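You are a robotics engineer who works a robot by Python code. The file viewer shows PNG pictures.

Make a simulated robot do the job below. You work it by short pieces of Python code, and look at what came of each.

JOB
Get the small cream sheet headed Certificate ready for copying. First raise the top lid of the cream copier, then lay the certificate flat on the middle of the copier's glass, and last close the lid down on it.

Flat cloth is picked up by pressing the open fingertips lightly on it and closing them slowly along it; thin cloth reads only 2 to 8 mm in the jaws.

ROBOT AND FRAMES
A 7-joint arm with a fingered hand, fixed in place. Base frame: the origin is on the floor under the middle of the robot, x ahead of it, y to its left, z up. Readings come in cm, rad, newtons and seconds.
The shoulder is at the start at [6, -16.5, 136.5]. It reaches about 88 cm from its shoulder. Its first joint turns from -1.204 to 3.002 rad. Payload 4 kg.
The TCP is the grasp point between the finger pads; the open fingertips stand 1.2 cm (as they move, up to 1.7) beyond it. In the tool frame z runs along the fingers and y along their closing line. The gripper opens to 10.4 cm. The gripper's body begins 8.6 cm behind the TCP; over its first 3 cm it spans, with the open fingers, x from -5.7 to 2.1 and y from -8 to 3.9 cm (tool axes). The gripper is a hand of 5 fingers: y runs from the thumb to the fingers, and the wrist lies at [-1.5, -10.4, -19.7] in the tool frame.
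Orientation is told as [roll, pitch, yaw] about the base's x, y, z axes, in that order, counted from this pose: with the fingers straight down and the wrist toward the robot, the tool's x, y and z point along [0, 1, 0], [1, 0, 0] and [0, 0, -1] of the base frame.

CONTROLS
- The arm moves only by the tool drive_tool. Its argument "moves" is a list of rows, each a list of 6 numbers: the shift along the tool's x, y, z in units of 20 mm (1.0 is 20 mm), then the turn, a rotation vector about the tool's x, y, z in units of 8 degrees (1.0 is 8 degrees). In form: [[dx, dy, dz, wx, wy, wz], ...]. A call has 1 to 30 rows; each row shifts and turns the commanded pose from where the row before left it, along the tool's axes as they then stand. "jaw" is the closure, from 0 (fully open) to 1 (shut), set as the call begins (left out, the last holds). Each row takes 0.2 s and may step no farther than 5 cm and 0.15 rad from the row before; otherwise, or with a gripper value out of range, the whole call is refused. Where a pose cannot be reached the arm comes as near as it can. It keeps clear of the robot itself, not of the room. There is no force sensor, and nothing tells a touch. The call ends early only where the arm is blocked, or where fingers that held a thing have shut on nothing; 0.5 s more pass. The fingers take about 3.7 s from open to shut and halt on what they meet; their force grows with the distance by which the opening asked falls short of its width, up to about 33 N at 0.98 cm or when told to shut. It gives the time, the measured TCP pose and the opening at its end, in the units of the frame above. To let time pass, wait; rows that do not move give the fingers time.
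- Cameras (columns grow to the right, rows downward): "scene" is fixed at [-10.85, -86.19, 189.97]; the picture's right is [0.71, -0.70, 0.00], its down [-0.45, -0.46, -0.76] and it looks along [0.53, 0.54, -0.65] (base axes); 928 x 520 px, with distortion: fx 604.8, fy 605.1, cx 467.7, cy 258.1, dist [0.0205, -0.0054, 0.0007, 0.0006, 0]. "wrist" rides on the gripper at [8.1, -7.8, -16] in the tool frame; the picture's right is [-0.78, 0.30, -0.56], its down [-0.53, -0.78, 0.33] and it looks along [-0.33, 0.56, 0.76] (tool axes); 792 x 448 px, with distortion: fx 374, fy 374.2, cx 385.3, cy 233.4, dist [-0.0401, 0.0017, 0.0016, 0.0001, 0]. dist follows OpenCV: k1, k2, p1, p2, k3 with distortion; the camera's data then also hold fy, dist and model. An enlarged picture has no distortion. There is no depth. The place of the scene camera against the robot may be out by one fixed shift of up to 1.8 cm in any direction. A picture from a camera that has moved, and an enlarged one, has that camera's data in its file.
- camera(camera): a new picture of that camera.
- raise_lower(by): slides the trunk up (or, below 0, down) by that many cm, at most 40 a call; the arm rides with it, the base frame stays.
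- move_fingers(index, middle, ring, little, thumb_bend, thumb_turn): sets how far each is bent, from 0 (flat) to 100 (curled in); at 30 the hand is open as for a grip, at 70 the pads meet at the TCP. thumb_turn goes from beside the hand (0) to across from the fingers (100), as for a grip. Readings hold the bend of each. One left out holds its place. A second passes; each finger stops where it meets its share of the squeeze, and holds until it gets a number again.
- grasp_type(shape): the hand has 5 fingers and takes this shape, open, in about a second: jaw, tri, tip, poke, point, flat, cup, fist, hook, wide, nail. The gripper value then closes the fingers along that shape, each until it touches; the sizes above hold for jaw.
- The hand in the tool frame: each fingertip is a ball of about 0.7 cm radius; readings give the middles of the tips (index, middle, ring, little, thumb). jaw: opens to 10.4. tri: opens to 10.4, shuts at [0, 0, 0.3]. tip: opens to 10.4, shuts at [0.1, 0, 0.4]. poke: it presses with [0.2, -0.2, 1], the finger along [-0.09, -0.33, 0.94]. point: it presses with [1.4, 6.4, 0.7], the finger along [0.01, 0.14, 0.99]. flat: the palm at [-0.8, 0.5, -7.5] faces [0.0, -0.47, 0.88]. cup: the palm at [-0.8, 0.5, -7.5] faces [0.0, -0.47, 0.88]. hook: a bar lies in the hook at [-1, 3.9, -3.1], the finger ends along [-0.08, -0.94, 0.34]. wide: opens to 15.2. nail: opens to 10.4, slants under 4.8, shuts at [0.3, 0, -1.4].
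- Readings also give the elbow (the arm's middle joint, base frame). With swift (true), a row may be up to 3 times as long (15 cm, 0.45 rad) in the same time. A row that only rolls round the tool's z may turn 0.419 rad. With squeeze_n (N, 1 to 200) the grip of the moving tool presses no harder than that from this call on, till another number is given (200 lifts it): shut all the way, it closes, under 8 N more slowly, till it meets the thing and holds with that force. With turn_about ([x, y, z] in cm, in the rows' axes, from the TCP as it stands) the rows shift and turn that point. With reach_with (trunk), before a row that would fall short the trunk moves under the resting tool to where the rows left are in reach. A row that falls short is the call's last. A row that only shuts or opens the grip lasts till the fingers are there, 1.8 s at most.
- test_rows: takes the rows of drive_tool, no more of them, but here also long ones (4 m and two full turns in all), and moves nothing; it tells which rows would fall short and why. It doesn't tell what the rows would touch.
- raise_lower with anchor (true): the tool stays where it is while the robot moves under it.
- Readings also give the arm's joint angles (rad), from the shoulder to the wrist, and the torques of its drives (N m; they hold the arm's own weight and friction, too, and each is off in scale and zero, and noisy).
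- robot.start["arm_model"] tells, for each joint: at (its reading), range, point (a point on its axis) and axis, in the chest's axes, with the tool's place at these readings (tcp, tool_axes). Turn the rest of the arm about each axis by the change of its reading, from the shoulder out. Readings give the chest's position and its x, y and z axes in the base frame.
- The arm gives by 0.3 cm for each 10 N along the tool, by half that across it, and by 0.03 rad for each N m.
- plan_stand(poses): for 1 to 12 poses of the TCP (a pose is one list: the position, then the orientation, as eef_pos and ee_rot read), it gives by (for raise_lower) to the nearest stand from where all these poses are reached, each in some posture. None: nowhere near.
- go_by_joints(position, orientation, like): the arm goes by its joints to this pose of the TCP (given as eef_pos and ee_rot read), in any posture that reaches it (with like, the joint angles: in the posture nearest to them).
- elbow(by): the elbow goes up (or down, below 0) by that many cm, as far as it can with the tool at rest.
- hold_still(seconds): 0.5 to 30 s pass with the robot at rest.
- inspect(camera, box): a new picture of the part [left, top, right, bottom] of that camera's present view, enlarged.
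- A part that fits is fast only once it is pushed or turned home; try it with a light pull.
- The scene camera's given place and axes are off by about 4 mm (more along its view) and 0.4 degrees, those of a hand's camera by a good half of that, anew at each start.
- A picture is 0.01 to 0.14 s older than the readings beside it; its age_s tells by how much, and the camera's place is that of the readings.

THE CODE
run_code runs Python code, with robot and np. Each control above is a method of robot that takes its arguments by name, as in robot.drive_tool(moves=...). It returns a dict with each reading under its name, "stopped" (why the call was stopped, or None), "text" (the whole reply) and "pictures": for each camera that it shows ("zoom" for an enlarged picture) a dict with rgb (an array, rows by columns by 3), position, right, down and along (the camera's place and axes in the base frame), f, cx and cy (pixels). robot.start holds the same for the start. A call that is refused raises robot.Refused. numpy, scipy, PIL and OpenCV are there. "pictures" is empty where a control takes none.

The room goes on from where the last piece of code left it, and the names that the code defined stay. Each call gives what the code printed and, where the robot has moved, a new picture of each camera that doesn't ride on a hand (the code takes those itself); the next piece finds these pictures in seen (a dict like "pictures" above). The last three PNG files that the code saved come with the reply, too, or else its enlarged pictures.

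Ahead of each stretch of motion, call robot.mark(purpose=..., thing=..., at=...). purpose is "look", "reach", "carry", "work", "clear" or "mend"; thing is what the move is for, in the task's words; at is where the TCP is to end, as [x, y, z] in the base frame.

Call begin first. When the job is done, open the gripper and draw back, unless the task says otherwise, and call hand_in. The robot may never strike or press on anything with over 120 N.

Request:
begin()

```text
The code runs in /workdir/runs/start0.
clock: 0.0
eef_pos: [30.84, -18.87, 157.64]
ee_rot: [0.001, 0.0, -0.002]
finger_gap: 10.36
shape: jaw
bend: [30.0, 30.0, 30.0, 30.0, 30.0, 97.0]
fingertips: [[0.6, 5.79, 0.4], [-1.03, 5.92, 0.45], [-2.76, 5.99, 0.01], [-4.32, 5.68, -1.91], [0.1, -5.92, 0.22]]
joint angles: [0.229, 2.334, 0.803, 1.833, 2.292, -1.595, 0.73]
joint torques: [3.13, 7.33, 3.24, -5.93, -0.57, 0.63, -0.13]
elbow: [1.88, -40.2, 160.89]
trunk travel left (down, up): [-86.0, 5.0]
chest position: [0.09, -0.44, 136.58]
chest axes: [[1.0, 0.0002, -0.0005], [-0.0002, 1.0, 0.0029], [0.0005, -0.0029, 1.0]]
at 0 s; pictures: scene
```

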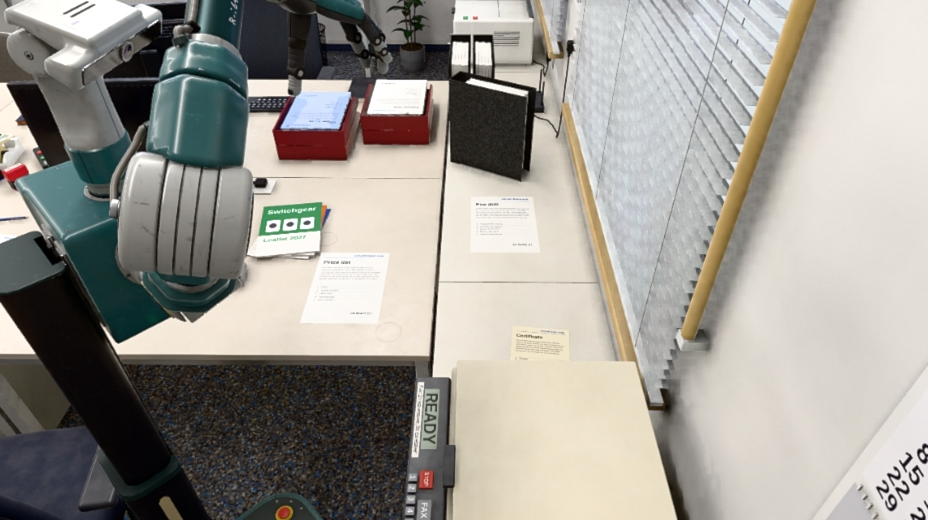

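```python
from PIL import Image
import json
print({k:v for k,v in robot.start.items() if k not in('pictures','text')})
s=robot.start['pictures']['scene']
print({k:v for k,v in s.items() if k!='rgb'})
w=robot.camera(camera='wrist')
print({k:v for k,v in w['pictures']['wrist'].items() if k!='rgb'})
Image.fromarray(w['pictures']['wrist']['rgb']).save('w0.png')
z=robot.inspect(camera='scene',box=[380,300,720,520])
Image.fromarray(z['pictures']['zoom']['rgb']).save('z0.png')
print({k:v for k,v in z['pictures']['zoom'].items() if k!='rgb'})
Image.fromarray(s['rgb']).resize((1856,1040),Image.LANCZOS).save('s0.png')
```

```text
{'stopped': None, 'clock': 0.0, 'eef_pos': [30.84, -18.87, 157.64], 'ee_rot': [0.001, 0.0, -0.002], 'finger_gap': 10.36, 'shape': 'jaw', 'bend': [30.0, 30.0, 30.0, 30.0, 30.0, 97.0], 'fingertips': [[0.6, 5.79, 0.4], [-1.03, 5.92, 0.45], [-2.76, 5.99, 0.01], [-4.32, 5.68, -1.91], [0.1, -5.92, 0.22]], 'joint angles': [0.229, 2.334, 0.803, 1.833, 2.292, -1.595, 0.73], 'joint torques': [3.13, 7.33, 3.24, -5.93, -0.57, 0.63, -0.13], 'elbow': [1.88, -40.2, 160.89], 'trunk travel left (down, up)': [-86.0, 5.0], 'chest position': [0.09, -0.44, 136.58], 'chest axes': [[1.0, 0.0002, -0.0005], [-0.0002, 1.0, 0.0029], [0.0005, -0.0029, 1.0]], 'arm_model': {'at': [0.22846, 2.33351, 0.8025, 1.83172, 2.29074, -1.59523, 0.72955], 'range': [[-1.15192, 2.96706], [-0.40143, 2.56563], [-2.56563, 2.56563], [0.03491, 2.51327], [-2.86234, 2.86234], [-2.00713, 2.00713], [-3.00197, 3.00197]], 'point': [[5.93, -9.11, 0.02], [5.93, -16.1, 0.04], [4.33, -23.46, 6.92], [1.71, -39.62, 24.31], [7.64, -33.92, 30.73], [20.27, -19.39, 40.87], [23.58, -19.41, 36.48]], 'axis': [[0.0, -1.0, 0.0029], [-0.9739, -0.0007, -0.227], [-0.1568, -0.721, 0.6749], [-0.8144, 0.4811, 0.3247], [0.5803, 0.6679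, 0.466], [0.5315, -0.7442, 0.4047], [0.6027, -0.0035, -0.798]], 'slides': [False, False, False, False, False, False, False], 'tcp': [30.74, -17.97, 21.15], 'tool_axes': [[0.0006, 1.0, -0.004], [1.0, -0.0006, 0.0011], [0.0011, -0.004, -1.0]]}}
{'position': array([-10.85, -86.19, 189.97]), 'right': array([ 0.7136, -0.7006,  0.    ]), 'down': array([-0.454 , -0.4624, -0.7616]), 'along': array([ 0.5336,  0.5435, -0.648 ]), 'f': 604.8, 'cx': 467.7, 'cy': 258.1, 'fy': 605.1, 'dist': array([ 0.0205, -0.0054,  0.0007,  0.0006,  0.    ]), 'model': 'radial', 'age_s': 0.051}
{'position': array([ 23.08, -10.82, 173.46]), 'right': array([ 0.2959, -0.7774,  0.5552]), 'down': array([-0.7767, -0.5341, -0.3338]), 'along': array([ 0.556 , -0.3324, -0.7618]), 'f': 374.0, 'cx': 385.3, 'cy': 233.4, 'fy': 374.2, 'dist': array([-0.0401,  0.0017,  0.0016,  0.0001,  0.    ]), 'model': 'radial', 'age_s': 0.051}
{'position': array([-10.85, -86.19, 189.97]), 'right': array([ 0.7136, -0.7006,  0.    ]), 'down': array([-0.454 , -0.4624, -0.7616]), 'along': array([ 0.5336,  0.5435, -0.648 ]), 'f': 1432.4, 'cx': 270.2, 'cy': -98.8, 'age_s': 0.051}
at 0 s; pictures: w0.png, z0.png, s0.png
```

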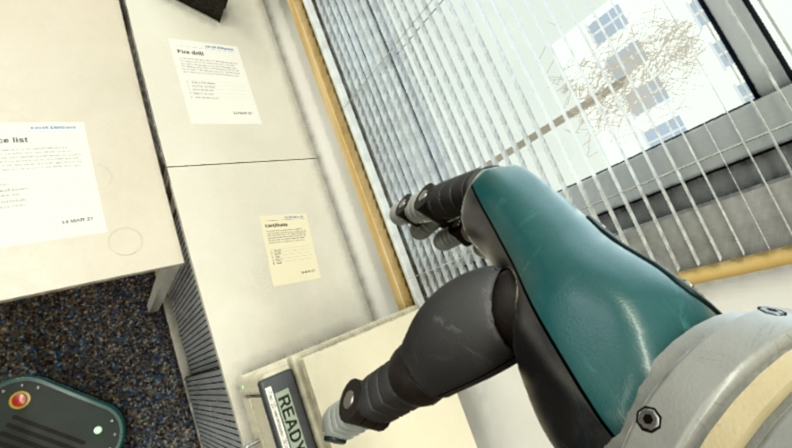

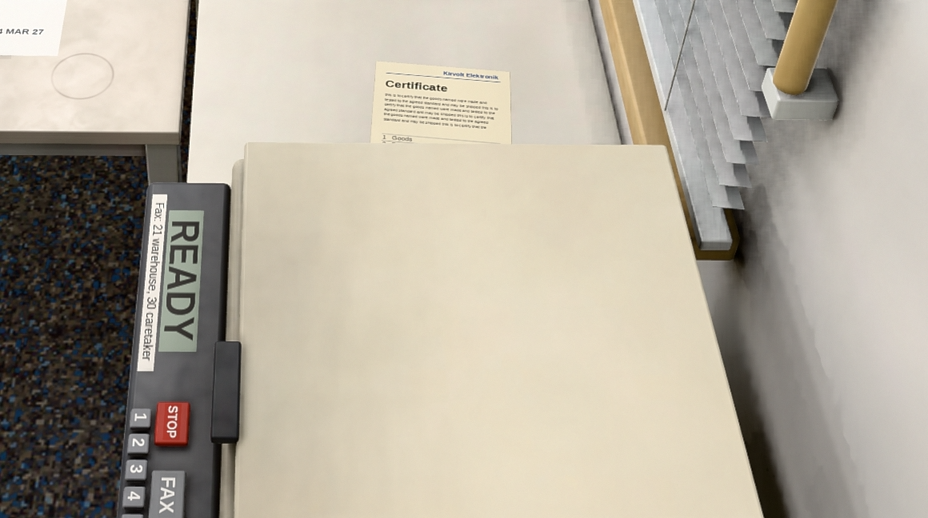

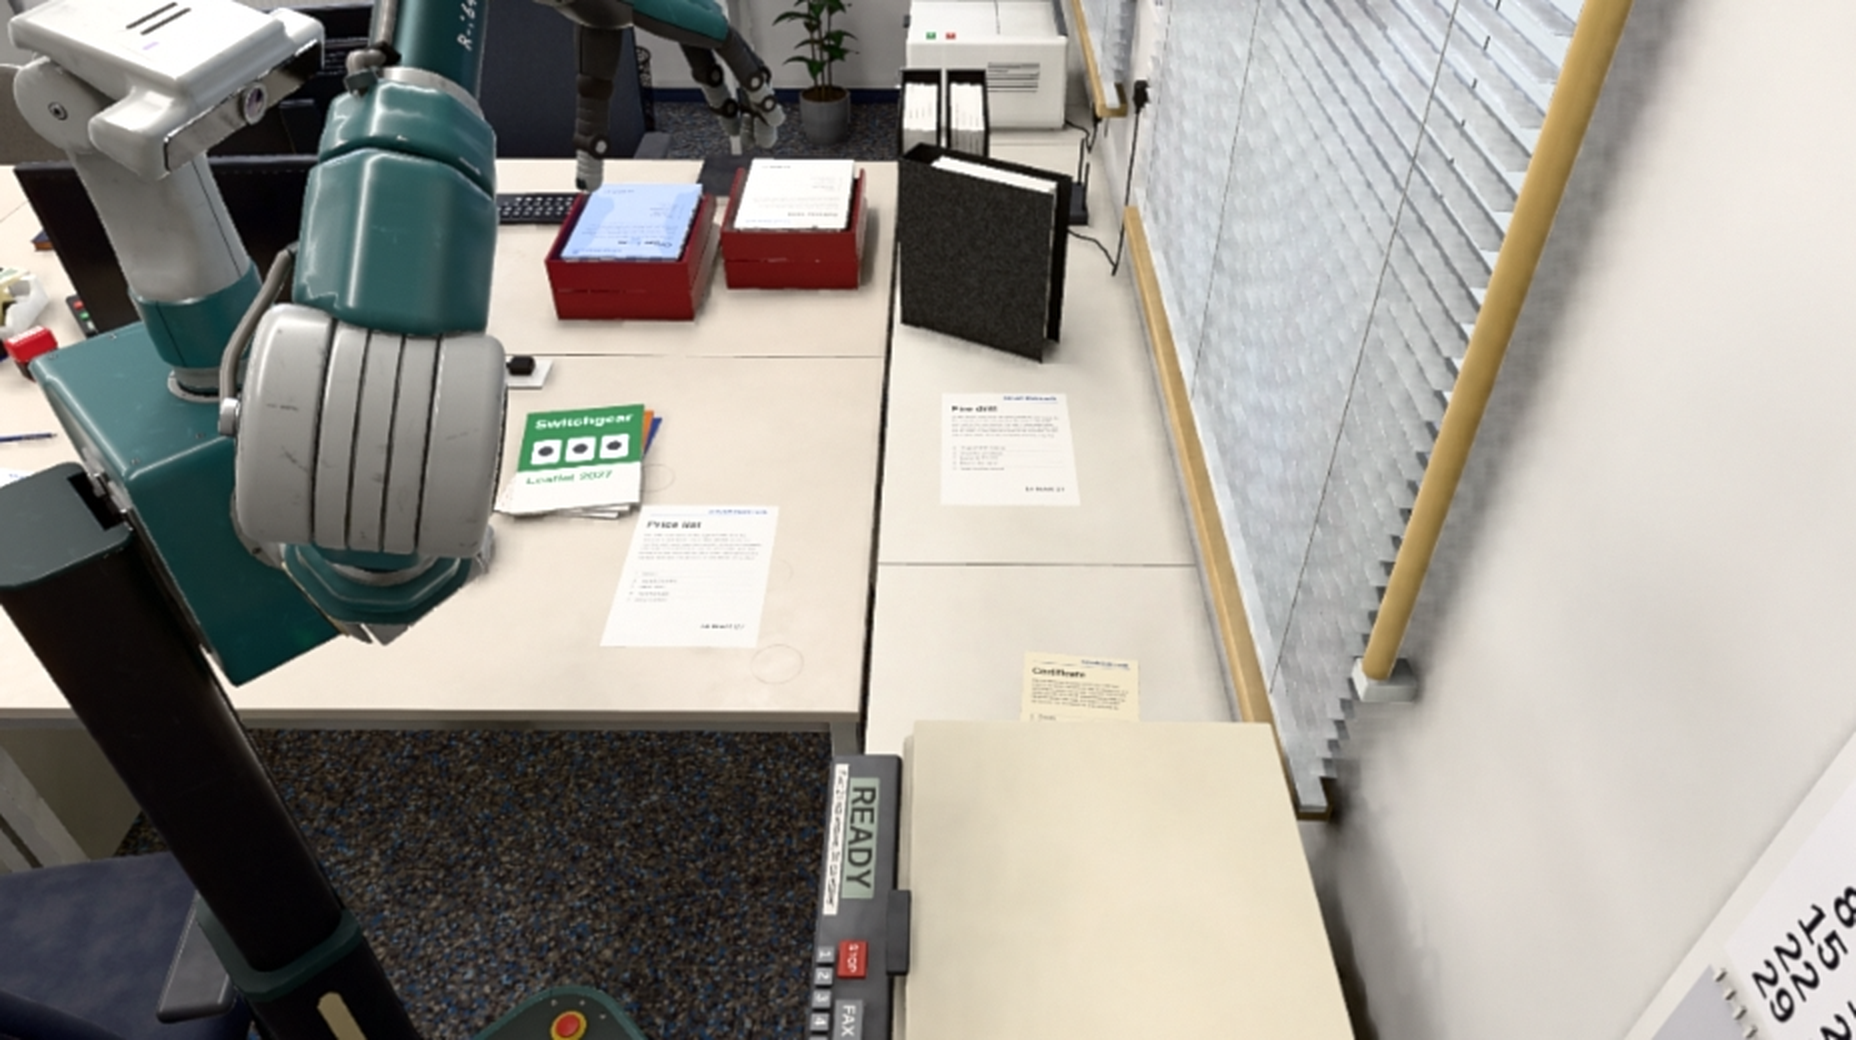

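```python
import cv2
from scipy.spatial.transform import Rotation as Rot
def ray(p,u,v):
    if 'dist' in p and p.get('dist') is not None:
        K=np.array([[p['f'],0,p['cx']],[0,p.get('fy',p['f']),p['cy']],[0,0,1]])
        x,y=cv2.undistortPoints(np.array([[[u,v]]],float),K,np.array(p['dist']))[0,0]
    else:
        x=(u-p['cx'])/p['f'];y=(v-p['cy'])/p['f']
    d=np.array(p['right'])*x+np.array(p['down'])*y+np.array(p['along'])
    return np.array(p['position'],float),d/np.linalg.norm(d)
def onz(p,u,v,z):
    o,d=ray(p,u,v);return o+d*(z-o[2])/d[2]
def tri(*obs):
    A=np.zeros((3,3));b=np.zeros(3);rs=[]
    for p,u,v in obs:
        o,d=ray(p,u,v);M=np.eye(3)-np.outer(d,d);A+=M;b+=M@o;rs.append((o,M))
    X=np.linalg.solve(A,b)
    return X,[round(float(np.linalg.norm(M@(X-o))),2) for o,M in rs]
def proj(p,X):
    X=np.array(X,float)-np.array(p['position'])
    c=np.array([X@p['right'],X@p['down'],X@p['along']])
    if p.get('dist') is not None:
        K=np.array([[p['f'],0,p['cx']],[0,p.get('fy',p['f']),p['cy']],[0,0,1]])
        return cv2.projectPoints(c.reshape(1,3),np.zeros(3),np.zeros(3),K,np.array(p['dist']))[0][0,0]
    return np.array([p['cx']+p['f']*c[0]/c[2],p['cy']+p['f']*c[1]/c[2]])
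def zoom(cam,box,name):
    p=robot.inspect(camera=cam,box=box)['pictures']['zoom']
    Image.fromarray(p['rgb']).save(name);return p
def shot(cam,name,scale=1):
    p=robot.camera(camera=cam)['pictures'][cam]
    im=Image.fromarray(p['rgb'])
    if scale!=1: im=im.resize((im.width*scale,im.height*scale),Image.LANCZOS)
    im.save(name);return p
np.set_printoptions(precision=2,suppress=True)
S0=s;W0=w['pictures']['wrist'];Z0=z['pictures']['zoom']
WA=zoom('wrist',[220,195,380,305],'a.png')
WB=zoom('wrist',[200,290,480,448],'b.png')
SA=zoom('scene',[390,410,520,520],'c.png')
print(WA['rgb'].shape,WB['rgb'].shape,SA['rgb'].shape)
```

```text
(447, 792, 3) (447, 792, 3) (518, 928, 3)
at 0 s; pictures: a.png, b.png, c.png
```

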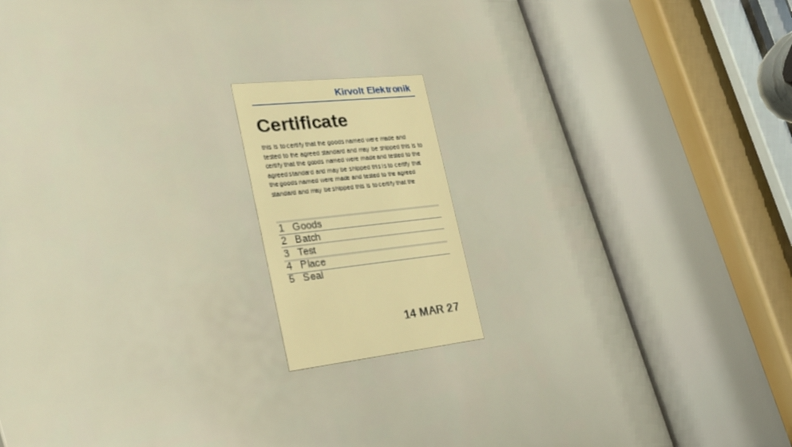

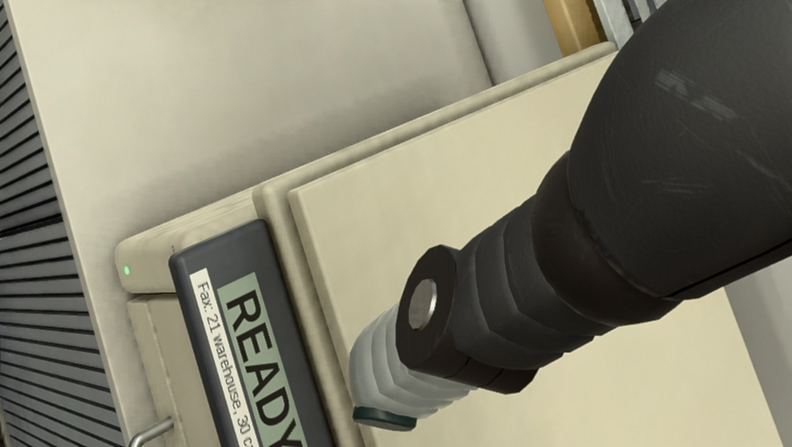

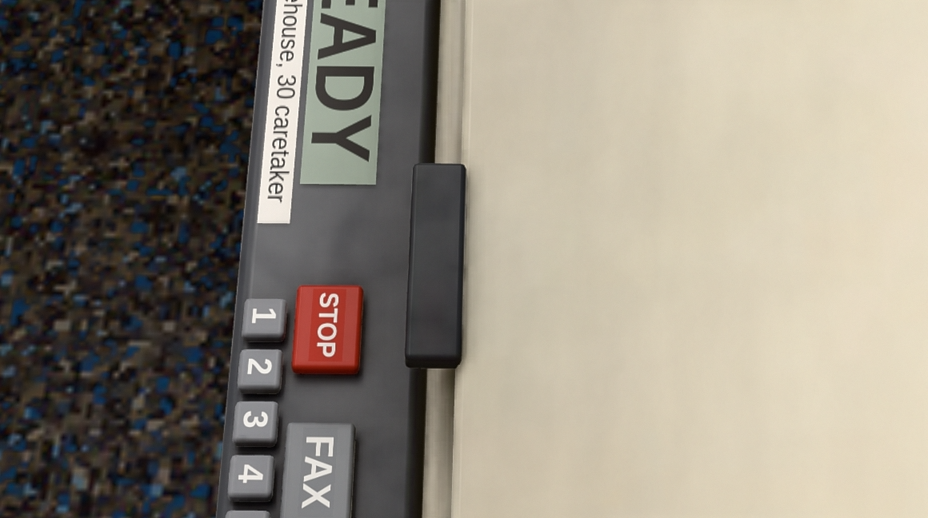

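```python
print('cert TL',tri((Z0,376.5,61.5),(WA,231,83.5)))
print('cert TR',tri((Z0,509.5,71),(WA,422,75)))
print('lid FL',tri((Z0,246,144),(WB,297,189)))
print('lid BL',tri((Z0,666,146),(WB,617,52)))
print('label tl',tri((Z0,155,194.5),(WB,189.5,274)))
print('label tr',tri((Z0,167.5,194.5),(WB,206,268)))
print('lcd tl',tri((Z0,169,210),(WB,218,289)))
print('lcd tr',tri((Z0,204.5,210.5),(WB,254.5,272)))
for nm,a,b in [('fire TL',(471,197),(169,39)),('fire TR',(532.5,197),(236,46)),('fire BL',(470.5,252),(192,126)),('fire BR',(540,252.5),(262,123)),('price BR',(378,323.5),(107,232)),('price TR',(389.5,253),(83,121))]:
    print(nm,tri((S0,*a),(W0,*b)))
for zz in (72,74,76):
    print(zz,[onz(WA,u,v,zz) for u,v in [(231,83.5),(422,75),(484,338.5),(289.5,371)]])
```

```text
cert TL (array([ 76.15, -15.31,  71.8 ]), [0.56, 0.56])
cert TR (array([ 85.34, -26.89,  72.21]), [0.52, 0.52])
lid FL (array([ 38.45, -33.99, 104.81]), [0.54, 0.54])
lid BL (array([ 61.11, -56.29, 104.08]), [0.11, 0.11])
label tl (array([ 31.71, -30.75, 101.59]), [0.42, 0.42])
label tr (array([ 32.36, -31.52, 101.74]), [0.46, 0.46])
lcd tl (array([ 31.47, -32.79, 101.87]), [0.51, 0.51])
lcd tr (array([ 33.33, -34.64, 101.8 ]), [0.45, 0.45])
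fire TL (array([110.71,  35.33,  71.87]), [0.67, 0.67])
fire TR (array([126.55,  21.31,  71.09]), [0.59, 0.59])
fire BL (array([88.78, 13.65, 72.72]), [0.38, 0.38])
fire BR (array([104.91,  -0.48,  71.82]), [0.67, 0.67])
price BR (array([52.11, 12.38, 69.38]), [0.4, 0.4])
price TR (array([73.98, 34.46, 68.63]), [0.57, 0.57])
72 [array([ 76.65, -15.46,  72.  ]), array([ 86.07, -27.09,  72.  ]), array([ 69.6 , -40.61,  72.  ]), array([ 60.14, -28.98,  72.  ])]
74 [array([ 75.6 , -15.37,  74.  ]), array([ 84.83, -26.77,  74.  ]), array([ 68.69, -40.02,  74.  ]), array([ 59.41, -28.62,  74.  ])]
76 [array([ 74.54, -15.28,  76.  ]), array([ 83.58, -26.45,  76.  ]), array([ 67.77, -39.44,  76.  ]), array([ 58.68, -28.26,  76.  ])]
at 0 s; pictures: none, as the robot has not moved
```

```python
U=np.array([0.7136,-0.7006,0]);U/=np.linalg.norm(U);V=np.array([-U[1],U[0],0]);Zv=np.array([0,0,1.])
RM=np.array([U,V,Zv])
def room(X): return RM@np.array(X,float)
def base(u,v,z): return RM.T@np.array([u,v,z],float)
R0=np.array([[0,1,0],[1,0,0],[0,0,-1.]]).T
def Rof(rpy): return Rot.from_euler('xyz',rpy).as_matrix()@R0
def rpyof(R): return Rot.from_matrix(R@R0.T).as_euler('xyz')
st=robot.start
P=np.array(st['eef_pos']);R=Rof(st['ee_rot'])
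SH=zoom('scene',[270,10,420,100],'a.png')
im=SH['rgb'].copy()
for t in st['fingertips']:
    q=proj(SH,P+R@np.array(t));print(q)
    cv2.circle(im,(int(q[0]),int(q[1])),4,(255,0,0),1)
Image.fromarray(im).save('a.png')
SB=zoom('scene',[420,435,480,495],'b.png')
for zz in (104,105,106):
    print(zz,[room(onz(SA,u,v,zz)) for u,v in [(414,164),(465,165),(461,358),(406,357)]])
print('sideboard edge',[room(onz(W0,u,v,73.3)) for u,v in [(168,166),(200,290),(232,410),(318,158)]])
print('desk corner',[room(onz(W0,u,v,zz)) for zz in(70,72) for u,v in [(184,262),(0,301),(163,166)]])
WC=zoom('wrist',[60,200,330,448],'c.png')
```

```text
[597.97 255.54]
[644.66 275.5 ]
[691.04 277.37]
[715.75 218.15]
[183.33 400.07]
104 [array([ 48.9 , -14.31, 104.  ]), array([ 50.63, -14.34, 104.  ]), array([ 50.61, -21.35, 104.  ]), array([ 48.85, -21.32, 104.  ])]
105 [array([ 48.94, -14.94, 105.  ]), array([ 50.65, -14.98, 105.  ]), array([ 50.64, -21.91, 105.  ]), array([ 48.89, -21.87, 105.  ])]
106 [array([ 48.99, -15.58, 106.  ]), array([ 50.68, -15.62, 106.  ]), array([ 50.66, -22.46, 106.  ]), array([ 48.94, -22.43, 106.  ])]
sideboard edge [array([45.14, 59.81, 73.3 ]), array([44.6 , 25.46, 73.3 ]), array([43.97, -4.21, 73.3 ]), array([90.81, 59.16, 73.3 ])]
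desk corner [array([43.42, 34.12, 70.  ]), array([ 8.08, 34.18, 70.  ]), array([44.62, 61.61, 70.  ]), array([43.05, 33.63, 72.  ]), array([ 8.39, 33.68, 72.  ]), array([44.22, 60.58, 72.  ])]
at 0 s; pictures: a.png, b.png, c.png
```

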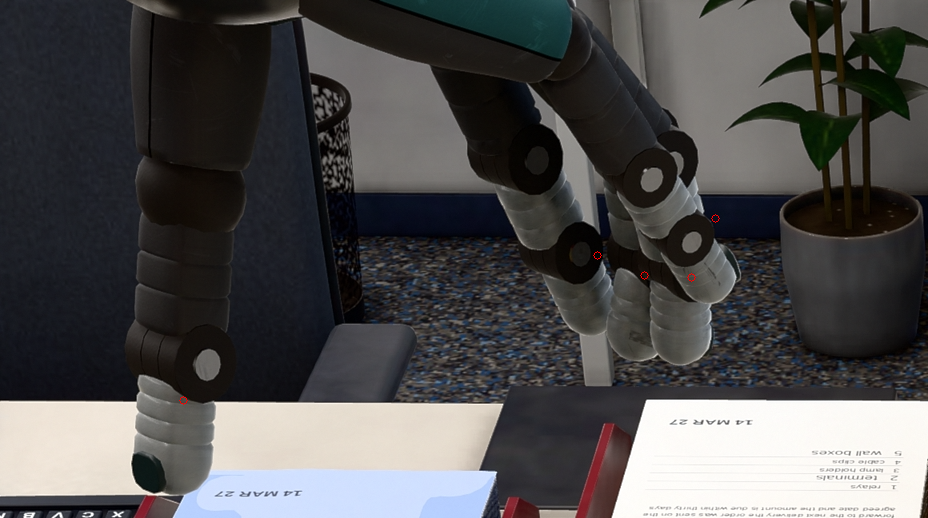

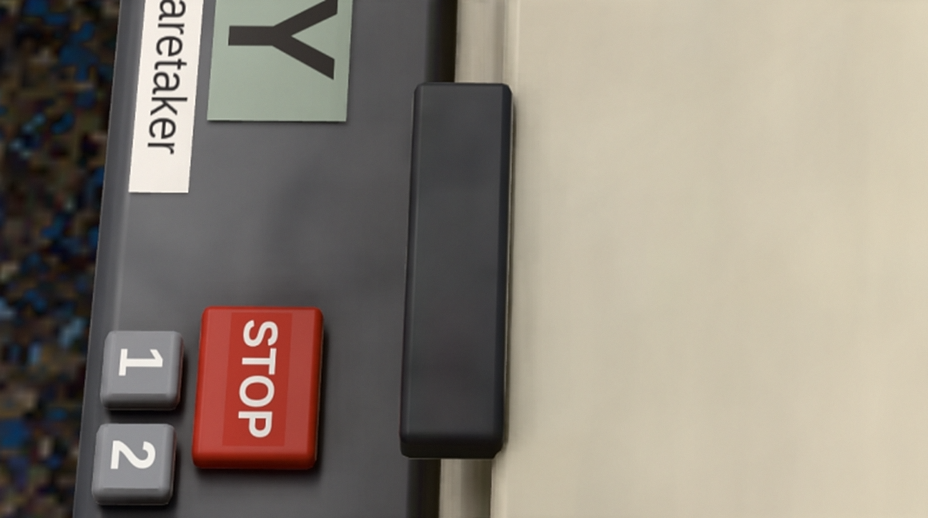

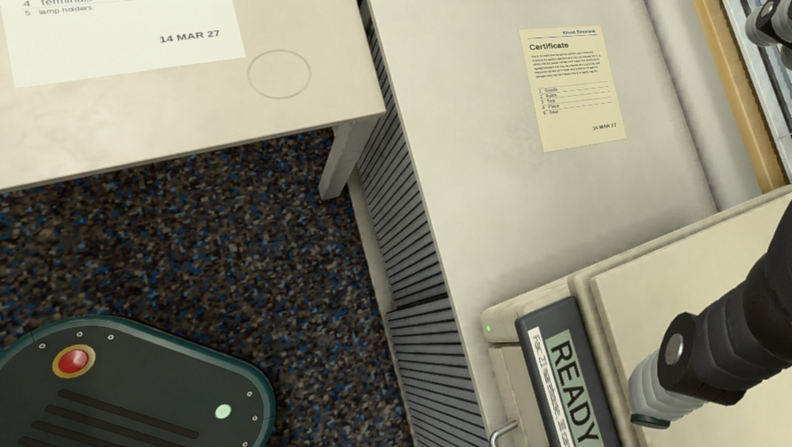

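```python
from scipy.spatial.transform import Slerp
from scipy.optimize import least_squares
last=dict(robot.start)
cmdP=np.array(st['eef_pos'],float);cmdR=Rof(st['ee_rot'])
def Rlid(th):
    th=np.radians(th);z=np.cos(th)*U-np.sin(th)*Zv;y=V;return np.array([np.cross(y,z),y,z]).T
def rows_from(poses,P0=None,Rr=None):
    p=cmdP.copy() if P0 is None else P0.copy();r=cmdR.copy() if Rr is None else Rr.copy();out=[]
    for q,Q in poses:
        d=r.T@(q-p)/2.0;wv=Rot.from_matrix(r.T@Q).as_rotvec()/np.radians(8)
        out.append([float(x) for x in (*d,*wv)]);p=q;r=Q
    return out
def path(way,step=4.0,rstep=0.12,P0=None,Rr=None,ease=True,smooth=True):
    # way: list of (pos,R); returns evenly timed poses along a smooth curve
    from scipy.interpolate import PchipInterpolator
    ps=[cmdP if P0 is None else P0]+[np.array(a,float) for a,b in way];rs=[cmdR if Rr is None else Rr]+[b for a,b in way]
    t=[0]
    for i in range(1,len(ps)):
        t.append(t[-1]+max(np.linalg.norm(ps[i]-ps[i-1])/step,Rot.from_matrix(rs[i-1].T@rs[i]).magnitude()/rstep,1e-3))
    t=np.array(t);sl=Slerp(t,Rot.from_matrix(rs));ps=np.array(ps)
    f=PchipInterpolator(t,ps) if (smooth and len(ps)>2) else (lambda x:np.array([np.interp(x,t,ps[:,k]) for k in range(3)]))
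    n=int(np.ceil(t[-1]))
    while True:
        wts=np.ones(n)
        if ease and n>=4: wts[0]=wts[-1]=0.4;wts[1]=wts[-2]=0.8
        ss=np.clip(np.cumsum(wts)/wts.sum()*t[-1],0,t[-1])
        out=[(np.array(f(x)),sl(x).as_matrix()) for x in ss]
        rw=np.array(rows_from(out,ps[0],rs[0]))
        if np.linalg.norm(rw[:,:3],axis=1).max()*2<=step*1.05 and np.linalg.norm(rw[:,3:],axis=1).max()*np.radians(8)<=rstep*1.05: return out
        n+=1
def report(r):
    P=np.array(r['eef_pos']);R=Rof(r['ee_rot'])
    print('t',r['clock'],'stopped',r['stopped'],'| tcp room',room(P),'err(room)',room(P-cmdP),'rot err',np.round(Rot.from_matrix(cmdR.T@R).as_rotvec(),3),'gap',r['finger_gap'],r['shape'])
    print(' bend',r['bend'],'tips',r['fingertips'])
    print(' tips room',[room(P+R@np.array(t)) for t in r['fingertips']])
    print(' q',r['joint angles'],'tau',r['joint torques'],'elbow room',room(r['elbow']),'chest z',r['chest position'][2])
def drive(poses,quiet=False,**kw):
    global cmdP,cmdR,last
    for i in range(0,len(poses),30):
        seg=poses[i:i+30]
        r=robot.drive_tool(moves=rows_from(seg),**kw);last=r
        cmdP,cmdR=seg[-1][0].copy(),seg[-1][1].copy()
        if r['stopped']: print(r['text']);break
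    if not quiet: report(r)
    return r
def test(poses,P0=None,Rr=None):
    r=robot.test_rows(moves=rows_from(poses,P0,Rr));print(r['text']);return r
G=base(50.0,-17.8,105.0)
def arc(al,g=np.array([50.0,-17.8,105.0]),h=(83.0,104.0)):
    a=np.radians(al);du=g[0]-h[0];dz=g[2]-h[1]
    return base(h[0]+du*np.cos(a)+dz*np.sin(a),g[1],h[1]-du*np.sin(a)+dz*np.cos(a))
for th in (35,45):
    Rg=Rlid(th)
    pp=path([(G-Rg[:,2]*9,Rg)],step=8,rstep=0.25)
    pp+=[(arc(a)-Rg[:,2]*0.9,Rg) for a in range(0,111,10)]
    print(th,len(pp));test(pp)
```

```text
35 21
would fall short: row 4, 5, 6, 7, 8, 9, 10, 11, 12, 13, 14, 21 (row 4: joint 4 at its end (1 is at the shoulder); short by 3.5 cm and 0.07 rad; no clear posture reaches the last pose from here; it does with the tool turned by [-0.419, -0.122, -0.297] rad about the base axes; with reach_with the robot looks for a place from which the rows are in reach)
fingertips at the last pose, as now bent (base frame): [[59.0, -74.5, 134.5], [59.8, -75.2, 135.8], [60.3, -75.6, 137.4], [59.7, -75.3, 139.7], [51.0, -83.0, 135.0]]
45 20
would fall short: row 4, 5, 6, 7, 8, 9, 10, 11, 12, 20 (row 4: joint 4, 6 at its end (1 is at the shoulder); short by 4.9 cm and 0.105 rad; no clear posture reaches the last pose from here; it does with the tool turned by [-0.454, -0.087, -0.262] rad about the base axes; with reach_with the robot looks for a place from which the rows are in reach)
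fingertips at the last pose, as now bent (base frame): [[59.0, -74.5, 134.7], [60.0, -75.3, 135.8], [60.6, -76.0, 137.3], [60.3, -75.9, 139.7], [51.1, -83.1, 135.2]]
at 0 s; pictures: scene
```

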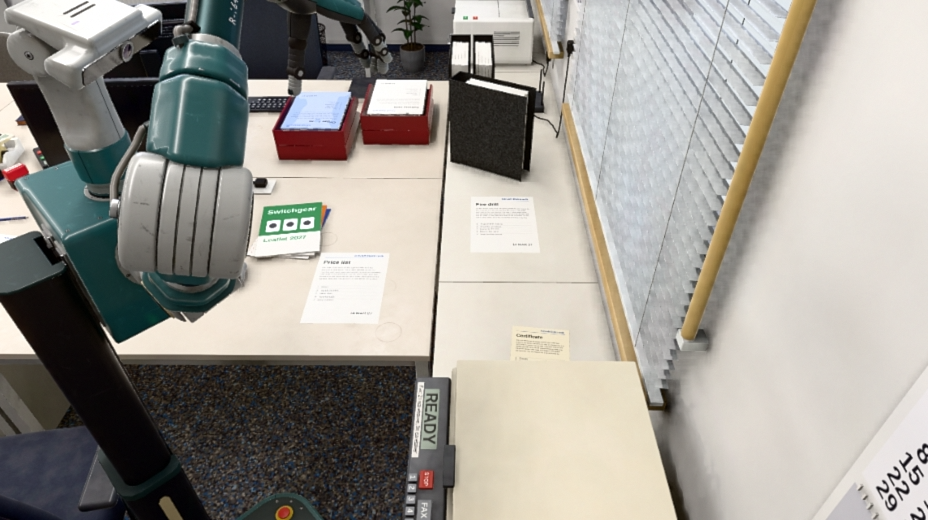

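```python
am=st['arm_model'];AT=np.array(am['at']);RG=np.array(am['range']);PT=np.array(am['point']);AX=np.array(am['axis']);AX/=np.linalg.norm(AX,axis=1)[:,None]
TC=np.array(am['tcp']);TA=np.array(am['tool_axes']).T
CH=np.array(st['chest position']);CA=np.array(st['chest axes']).T
def rod(a,t):
    K=np.array([[0,-a[2],a[1]],[a[2],0,-a[0]],[-a[1],a[0],0]]);return np.eye(3)+np.sin(t)*K+(1-np.cos(t))*K@K
def fk(q,cz=None,full=False):
    Rr=CA.copy();t=CH.copy()
    if cz is not None:t[2]=cz
    pts=[];axs=[]
    for i in range(7):
        pts.append(Rr@PT[i]+t);axs.append(Rr@AX[i])
        Q=rod(AX[i],q[i]-AT[i]);t=t+Rr@(PT[i]-Q@PT[i]);Rr=Rr@Q
    if full:return Rr@TC+t,Rr@TA,np.array(pts),np.array(axs)
    return Rr@TC+t,Rr@TA
def jac(q,cz=None):
    p,r,pts,axs=fk(q,cz,True);return p,r,np.vstack([np.cross(axs,p-pts).T,axs.T*20]),pts
def ik(P,R,q0,cz=None,it=60,center=0.0):
    q=np.array(q0,float)
    for k in range(it):
        p,r,J,pts=jac(q,cz)
        e=np.r_[P-p,cv2.Rodrigues(R@r.T)[0].ravel()*20]
        Jp=J.T@np.linalg.inv(J@J.T+1.0*np.eye(6))
        dq=Jp@e
        if center and k<it-10:
            g=np.exp(-(q-RG[:,0])/0.2)-np.exp(-(RG[:,1]-q)/0.2)
            dq+=center*(np.eye(7)-Jp@J)@g
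        elif np.linalg.norm(e)<0.02:break
        m=np.abs(dq).max()
        if m>0.3:dq*=0.3/m
        q=np.clip(q+dq,RG[:,0],RG[:,1])
    return q,np.linalg.norm(e),pts
def margin(q):return np.minimum(q-RG[:,0],RG[:,1]-q).min()
def sols(P,R,cz=None,n=25):
    rng=np.random.default_rng(0);out=[]
    for k in range(n):
        q,e,pts=ik(P,R,rng.uniform(RG[:,0],RG[:,1]),cz,center=0.3)
        if e<0.1 and all(np.abs(q-o[0]).max()>0.5 for o in out):out.append((q,pts))
    return out
def Rl(th,sg=1):
    th=np.radians(th);z=np.cos(th)*U-np.sin(th)*Zv;y=V*sg;return np.array([np.cross(y,z),y,z]).T
print(np.linalg.norm(PT[1]-PT[5]))
for q4 in (0.035,0.3,2.51):
    q=AT.copy();q[3]=q4;pts=fk(q,full=True)[2];print(q4,np.linalg.norm(pts[1]-pts[5]))
for sg in (1,-1):
  for th in (45,60,75,90):
    print('sg',sg,'th',th)
    for q,pts in sols(G,Rl(th,sg),n=14): print('  ',q,round(margin(q),2),'elbow',room(pts[3]),'wrist',room(pts[5]))
```

```text
43.39986866339574
0.035 66.06016311432639
0.3 65.85714226946679
2.51 24.371231853873894
sg 1 th 45
   [ 0.    0.02  1.55  2.19 -2.07  1.93  1.08] 0.08 elbow [ 17.91  -9.36 102.62] wrist [ 37.12 -28.25 120.01]
   [-0.49  0.1   1.28  2.19  1.34 -1.44 -1.88] 0.33 elbow [  8.7  -22.   106.56] wrist [ 37.13 -28.26 120.01]
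   [-0.6   0.13  1.23  2.19 -1.75  1.32  1.29] 0.33 elbow [  7.37 -24.93 108.53] wrist [ 37.12 -28.25 120.01]
   [ 2.33  0.93  2.01  2.19  1.8   1.43 -1.07] 0.33 elbow [ 45.98 -17.65 148.95] wrist [ 37.12 -28.25 120.01]
   [ 1.41  2.42 -2.16  2.19 -0.23  0.16  0.32] 0.15 elbow [ 15.27 -41.52 139.36] wrist [ 37.13 -28.25 120.02]
sg 1 th 60
   [-0.64  0.33  1.19  2.13 -1.74  1.45  1.58] 0.39 elbow [ 11.76 -29.43 110.77] wrist [ 41.44 -28.25 122.83]
   [ 2.19  0.75  2.03  2.13  1.71  1.4  -0.68] 0.39 elbow [ 47.21 -11.28 149.42] wrist [ 41.45 -28.25 122.84]
   [ 0.91  2.23 -1.86  2.13 -2.82 -0.27 -2.98] 0.02 elbow [ 24.37 -38.55 147.94] wrist [ 41.44 -28.25 122.83]
   [-0.65  0.33  1.19  2.13  1.4  -1.44 -1.56] 0.39 elbow [ 11.71 -29.61 110.93] wrist [ 41.45 -28.25 122.83]
   [ 1.14  2.28 -1.94  2.13 -0.36  0.27  0.79] 0.28 elbow [ 21.11 -40.29 144.5 ] wrist [ 41.45 -28.25 122.84]
   [ 1.4   2.36 -2.01  2.13 -0.94  0.4   1.28] 0.21 elbow [ 17.49 -41.47 139.54] wrist [ 41.45 -28.24 122.84]
sg 1 th 75
   [-0.69  0.53  1.14  2.01 -1.65  1.54  1.8 ] 0.46 elbow [ 16.4  -33.19 114.12] wrist [ 46.35 -28.25 124.44]
   [ 2.08  0.65  2.03  2.01  1.57  1.4  -0.31] 0.5 elbow [ 47.82  -6.98 148.39] wrist [ 46.35 -28.25 124.44]
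   [ 0.34  2.16 -1.48  2.01 -2.65 -0.49 -2.82] 0.18 elbow [ 32.36 -32.47 152.97] wrist [ 46.36 -28.25 124.44]
   [-0.69  0.53  1.14  2.01  1.49 -1.54 -1.34] 0.46 elbow [ 16.4  -33.2  114.13] wrist [ 46.36 -28.25 124.44]
   [ 0.96  2.18 -1.76  2.01 -0.44  0.48  1.13] 0.38 elbow [ 25.55 -38.7  146.49] wrist [ 46.35 -28.25 124.44]
   [ 1.58  2.3  -1.96  2.01 -1.11  0.78  1.64] 0.27 elbow [ 19.38 -41.45 135.66] wrist [ 46.35 -28.25 124.44]
sg 1 th 90
   [ 2.68  0.88  2.04  1.85 -2.28 -0.91 -2.83] 0.17 elbow [ 42.14 -20.12 154.28] wrist [ 51.52 -28.25 124.72]
   [-0.74  0.71  1.07  1.85 -1.51  1.61  1.95] 0.4 elbow [ 21.06 -35.46 117.7 ] wrist [ 51.5  -28.25 124.72]
   [2.01 0.62 2.05 1.85 1.39 1.43 0.04] 0.52 elbow [ 48.24  -5.4  146.98] wrist [ 51.51 -28.25 124.73]
   [-0.22  2.19 -1.16  1.85 -2.52 -0.78 -2.65] 0.34 elbow [ 39.37 -24.83 154.2 ] wrist [ 51.51 -28.26 124.72]
   [-0.74  0.71  1.07  1.85  1.63 -1.61 -1.19] 0.4 elbow [ 21.07 -35.44 117.67] wrist [ 51.51 -28.25 124.72]
   [ 0.86  2.08 -1.63  1.85 -0.47  0.73  1.36] 0.49 elbow [ 29.4  -37.37 146.08] wrist [ 51.5  -28.25 124.72]
   [ 1.75  2.2  -1.99  1.85 -1.11  1.1   1.81] 0.37 elbow [ 22.99 -40.65 132.53] wrist [ 51.51 -28.25 124.72]
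sg -1 th 45
   [-1.11  1.22  0.35  2.43  0.15 -1.92 -2.92] 0.04 elbow [ 32.05 -36.85 130.08] wrist [ 34.99  -7.34 117.88]
   [-0.79  1.95 -0.34  2.43 -2.59  1.65  0.95] 0.08 elbow [ 45.23 -23.31 143.75] wrist [ 35.01  -7.35 117.89]
   [ 1.66 -0.08  2.52  2.43 -2.64  0.78  2.27] 0.04 elbow [ 39.03  17.37 137.9 ] wrist [ 35.    -7.34 117.88]
   [-0.43 -0.02  0.59  2.43  2.53  1.53 -1.16] 0.08 elbow [  7.18 -16.66 104.92] wrist [ 34.99  -7.34 117.87]
   [ 1.04  1.67 -1.95  2.43 -2.79  1.84  0.55] 0.07 elbow [ 38.5  -33.05 136.73] wrist [ 34.99  -7.35 117.88]
   [ 0.77  1.66 -1.7   2.43  0.36 -1.83 -2.56] 0.08 elbow [ 39.02 -32.57 137.27] wrist [ 35.    -7.35 117.88]
sg -1 th 60
   [ 1.78 -0.08  2.4   2.4   0.13 -0.5  -0.87] 0.11 elbow [ 38.82  16.95 142.24] wrist [ 38.84  -7.35 121.33]
   [-0.38  1.96 -0.57  2.4  -2.36  1.46  0.57] 0.11 elbow [ 42.46 -26.12 147.07] wrist [ 38.84  -7.35 121.33]
   [ 1.97  0.16  2.53  2.4  -2.6   0.6   1.69] 0.03 elbow [ 42.78   9.84 148.11] wrist [ 38.85  -7.35 121.33]
   [-0.08 -0.13  0.78  2.4   2.47  1.68 -1.7 ] 0.11 elbow [ 12.78  -6.24 102.68] wrist [ 38.84  -7.34 121.32]
   [ 0.34  1.77 -1.14  2.41  0.69 -1.65 -2.78] 0.11 elbow [ 38.86 -32.23 141.55] wrist [ 38.84  -7.35 121.32]
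   [ 1.34  1.77 -2.03  2.41 -2.54  1.77  0.2 ] 0.11 elbow [ 35.79 -35.22 136.89] wrist [ 38.84  -7.35 121.33]
   [ 1.58 -0.27  2.23  2.4   2.84  0.52  2.87] 0.02 elbow [ 34.31  21.04 135.53] wrist [ 38.84  -7.35 121.33]
sg -1 th 75
   [ 1.99  0.06  2.4   2.31  0.25 -0.18 -1.37] 0.17 elbow [ 40.77  12.03 149.06] wrist [ 43.45  -7.35 123.66]
   [-0.99  1.17  0.64  2.31 -2.43  1.98 -0.3 ] 0.03 elbow [ 31.61 -36.73 128.63] wrist [ 43.45  -7.35 123.66]
   [ 2.09  0.17  2.46  2.31 -2.35  0.26  1.16] 0.1 elbow [ 42.02   8.19 151.67] wrist [ 43.46  -7.35 123.67]
   [ 1.44 -0.33  1.96  2.31  1.99  0.65 -2.77] 0.07 elbow [ 32.55  21.72 131.67] wrist [ 43.47  -7.34 123.66]
   [ 0.29 -0.2   0.97  2.31  2.22  1.71 -2.15] 0.21 elbow [ 20.03   3.5  104.63] wrist [ 43.45  -7.34 123.66]
   [-0.47  2.2  -0.52  2.31  1.13 -1.12 -2.83] 0.17 elbow [ 42.83 -20.58 152.85] wrist [ 43.43  -7.34 123.65]
   [ 1.53  1.8  -2.03  2.31 -2.27  1.79 -0.11] 0.21 elbow [ 35.03 -35.74 135.96] wrist [ 43.44  -7.35 123.66]
   [ 1.87 -0.06  2.31  2.31  2.56  0.22  2.68] 0.21 elbow [ 39.02  15.81 145.38] wrist [ 43.46  -7.36 123.67]
sg -1 th 90
   [ 1.26  1.74 -1.71  2.16 -1.99  1.79 -0.32] 0.22 elbow [ 36.88 -34.38 137.48] wrist [ 48.49  -7.36 124.72]
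   [-0.97  1.27  0.68  2.16 -2.15  2.01 -0.45] 0.0 elbow [ 34.24 -35.55 130.18] wrist [ 48.49  -7.35 124.72]
   [ 2.    0.07  2.33  2.16  0.41  0.18 -1.73] 0.23 elbow [ 40.87  11.73 149.33] wrist [ 48.5   -7.35 124.72]
   [ 1.79 -0.1   2.17  2.16 -1.93 -0.4   0.72] 0.3 elbow [ 38.5   17.08 142.92] wrist [ 48.5   -7.36 124.73]
   [ 1.86 -0.05  2.23  2.16  1.06  0.31 -2.31] 0.34 elbow [ 39.34  15.55 145.21] wrist [ 48.5   -7.35 124.72]
   [ 0.59 -0.2   1.12  2.16  1.92  1.66 -2.43] 0.2 elbow [ 26.25   9.63 109.07] wrist [ 48.5   -7.35 124.72]
   [ 0.32  1.8  -0.9   2.16  1.25 -1.6   2.89] 0.11 elbow [ 38.81 -31.99 142.8 ] wrist [ 48.51  -7.36 124.73]
   [ 1.67  1.77 -2.06  2.16  1.1  -1.86  2.79] 0.15 elbow [ 36.05 -34.99 135.17] wrist [ 48.5   -7.36 124.72]
   [ 2.13  0.21  2.43  2.16  2.42 -0.22  2.46] 0.14 elbow [ 42.18   6.72 152.83] wrist [ 48.5   -7.36 124.72]
at 0 s; pictures: none, as the robot has not moved
```

```python
def Rdown(phi):
    # fingers down, closing line phi degrees from +u toward +v
    a=np.radians(phi);y=np.cos(a)*U+np.sin(a)*V;z=-Zv;return np.array([np.cross(y,z),y,z]).T
for nm,Pp,Rr,cz in [('pick',base(71.2,31,74.4),Rdown(-6),118),('glass',base(67,-18,104),Rdown(0),136.5),('glass low',base(67,-18,104),Rdown(0),120),('open',arc(90),Rl(45),136.5),('open-',arc(90),Rl(45,-1),136.5)]:
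    print(nm)
    for q,pts in sols(Pp,Rr,cz,n=20): print('  ',q,round(margin(q),2),'elbow',room(pts[3]),'wrist',room(pts[5]))
```

```text
pick
   [ 1.36 -0.22  2.15  0.69  0.62  0.5  -2.25] 0.19 elbow [ 35.19  19.32 110.01] wrist [60.65 30.6  94.12]
   [ 1.28 -0.25  1.88  0.69 -2.17 -0.57  0.77] 0.15 elbow [ 33.95  19.49 107.94] wrist [60.66 30.6  94.13]
   [ 1.21  0.4  -1.64  0.69 -2.33  1.04 -1.62] 0.53 elbow [ 45.22   5.35 106.48] wrist [60.65 30.59 94.12]
   [ 0.87 -0.06  0.37  0.69  2.37  1.05 -2.31] 0.35 elbow [34.52 12.34 97.6 ] wrist [60.65 30.6  94.12]
   [ 0.85  0.02  0.14  0.69 -0.59 -1.1   0.9 ] 0.42 elbow [35.76 10.62 97.16] wrist [60.65 30.59 94.13]
   [ 1.26  0.39 -1.82  0.69  0.94 -0.99  1.57] 0.65 elbow [ 45.46   5.91 107.83] wrist [60.65 30.6  94.12]
glass
   [ 2.93  1.08  2.32  1.8  -2.72  0.3  -1.01] 0.03 elbow [ 40.51 -26.41 150.61] wrist [ 56.55 -19.51 123.72]
   [ 1.81  0.36  2.11  1.8  -0.86 -0.89 -1.8 ] 0.45 elbow [ 47.13   4.29 143.03] wrist [ 56.55 -19.51 123.72]
   [-0.67  0.97  0.77  1.8  -2.39  1.13 -2.5 ] 0.47 elbow [ 28.73 -35.28 121.4 ] wrist [ 56.55 -19.51 123.72]
   [ 0.81  1.86 -1.42  1.8  -2.28  0.58 -1.85] 0.59 elbow [ 35.28 -35.03 142.02] wrist [ 56.55 -19.51 123.72]
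   [-0.73  2.37 -0.78  1.8  -0.68 -0.37 -2.65] 0.2 elbow [ 45.04 -13.58 153.05] wrist [ 56.55 -19.52 123.72]
   [ 1.37  1.87 -1.83  1.8   0.88 -0.71  1.12] 0.7 elbow [ 33.37 -36.79 137.57] wrist [ 56.55 -19.5  123.73]
   [1.56 0.23 1.95 1.8  2.37 1.11 1.58] 0.49 elbow [ 45.91   8.45 135.29] wrist [ 56.55 -19.5  123.73]
   [-0.33  0.73  0.79  1.8   0.59 -1.35  0.35] 0.66 elbow [ 27.91 -29.09 112.97] wrist [ 56.55 -19.51 123.73]
glass low
   [ 2.23  0.23  1.87  1.87 -1.36 -0.84 -1.54] 0.63 elbow [ 41.35   3.93 139.46] wrist [ 56.55 -19.51 123.72]
   [-0.65  1.12  1.13  1.87 -2.19  1.52 -2.58] 0.42 elbow [ 32.69 -35.11 109.05] wrist [ 56.55 -19.5  123.72]
   [ 0.37  2.24 -0.9   1.87 -1.62  0.54 -2.2 ] 0.33 elbow [ 30.99 -31.59 138.85] wrist [ 56.55 -19.51 123.72]
   [ 1.19  1.99 -1.23  1.87  1.26 -1.04  0.81] 0.58 elbow [ 30.39 -37.98 125.04] wrist [ 56.55 -19.5  123.73]
   [-0.19  2.56 -0.94  1.87  0.37  0.07  2.45] 0.0 elbow [ 34.42 -17.41 146.82] wrist [ 56.54 -19.52 123.71]
   [2.82 0.5  2.16 1.87 1.25 0.19 1.67] 0.15 elbow [ 35.67 -13.04 147.18] wrist [ 56.55 -19.5  123.73]
   [2.07 0.19 1.77 1.87 1.86 1.   1.65] 0.59 elbow [ 42.58   6.87 135.44] wrist [ 56.55 -19.5  123.72]
   [-0.55  1.1   1.08  1.87  0.91 -1.57  0.53] 0.44 elbow [ 33.07 -34.28 107.66] wrist [ 56.55 -19.51 123.72]
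   [ 2.03  1.96 -1.75  1.87  1.08 -1.35  0.67] 0.61 elbow [ 31.5  -37.4  114.78] wrist [ 56.55 -19.51 123.73]
open
   [ 2.43  0.67  1.91  0.91 -1.67 -1.33 -2.64] 0.37 elbow [ 43.92 -11.64 155.41] wrist [ 71.12 -28.25 152.01]
   [-0.34  1.65  0.79  0.92 -1.19  1.2   1.42] 0.8 elbow [ 41.47 -29.81 139.9 ] wrist [ 71.11 -28.25 152.01]
   [ 1.04  1.28  0.1   0.92 -1.88  1.54  1.44] 0.47 elbow [ 45.39 -24.28 133.28] wrist [ 71.11 -28.25 152.01]
   [-0.34  2.3  -0.79  0.91 -2.42 -1.03 -2.47] 0.26 elbow [ 40.37 -20.36 156.43] wrist [ 71.12 -28.26 152.01]
   [ 1.11  1.43 -0.3   0.92  1.58 -1.38 -1.68] 0.63 elbow [ 43.45 -27.57 135.82] wrist [ 71.12 -28.25 152.01]
   [ 0.01  1.99 -0.29  0.92 -0.31  0.95  1.12] 0.58 elbow [ 39.14 -28.68 149.69] wrist [ 71.11 -28.25 152.01]
   [ 2.16  1.51 -1.6   0.92 -1.3   1.25  1.44] 0.76 elbow [ 41.99 -29.36 138.65] wrist [ 71.11 -28.25 152.01]
   [2.36 0.65 1.83 0.92 1.6  1.4  0.5 ] 0.61 elbow [ 44.67 -10.29 154.49] wrist [ 71.12 -28.25 152.01]
   [-0.47  1.64  0.95  0.92  1.92 -1.21 -1.71] 0.68 elbow [ 41.61 -29.69 139.57] wrist [ 71.12 -28.25 152.01]
open-
   [-0.31  2.07  0.12  1.31 -2.03  1.4  -0.56] 0.5 elbow [ 41.66 -24.04 151.49] wrist [ 68.98  -7.35 149.88]
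   [ 1.84  0.11  1.48  1.31 -1.99 -0.74  1.24] 0.51 elbow [ 43.04  10.94 145.43] wrist [ 68.99  -7.35 149.89]
   [ 1.76  0.12  1.38  1.31  1.29  0.82 -1.94] 0.53 elbow [ 43.63  11.05 143.04] wrist [ 68.99  -7.35 149.88]
   [ 2.22  1.36 -1.97  1.31 -2.49  1.68 -0.79] 0.32 elbow [ 44.25 -25.83 141.24] wrist [ 68.99  -7.35 149.88]
   [ 1.52  1.36 -1.08  1.31  0.44 -1.76  2.22] 0.24 elbow [ 45.32 -24.71 137.  ] wrist [ 68.99  -7.35 149.88]
   [ 2.12  1.37 -1.84  1.31  0.62 -1.7   2.33] 0.31 elbow [ 44.42 -25.73 140.6 ] wrist [ 68.99  -7.35 149.88]
   [ 2.45  0.31  2.27  1.31  2.46 -0.55  2.36] 0.3 elbow [ 39.34  -1.04 160.31] wrist [ 68.99  -7.35 149.88]
   [ 1.    0.83  0.2   1.31  2.69  1.76 -1.53] 0.18 elbow [ 48.03 -11.66 126.  ] wrist [ 68.99  -7.35 149.88]
   [ 1.26  0.41  0.71  1.31  2.04  1.41 -1.88] 0.6 elbow [ 47.35   2.67 128.44] wrist [ 68.99  -7.35 149.88]
at 0 s; pictures: none, as the robot has not moved
```

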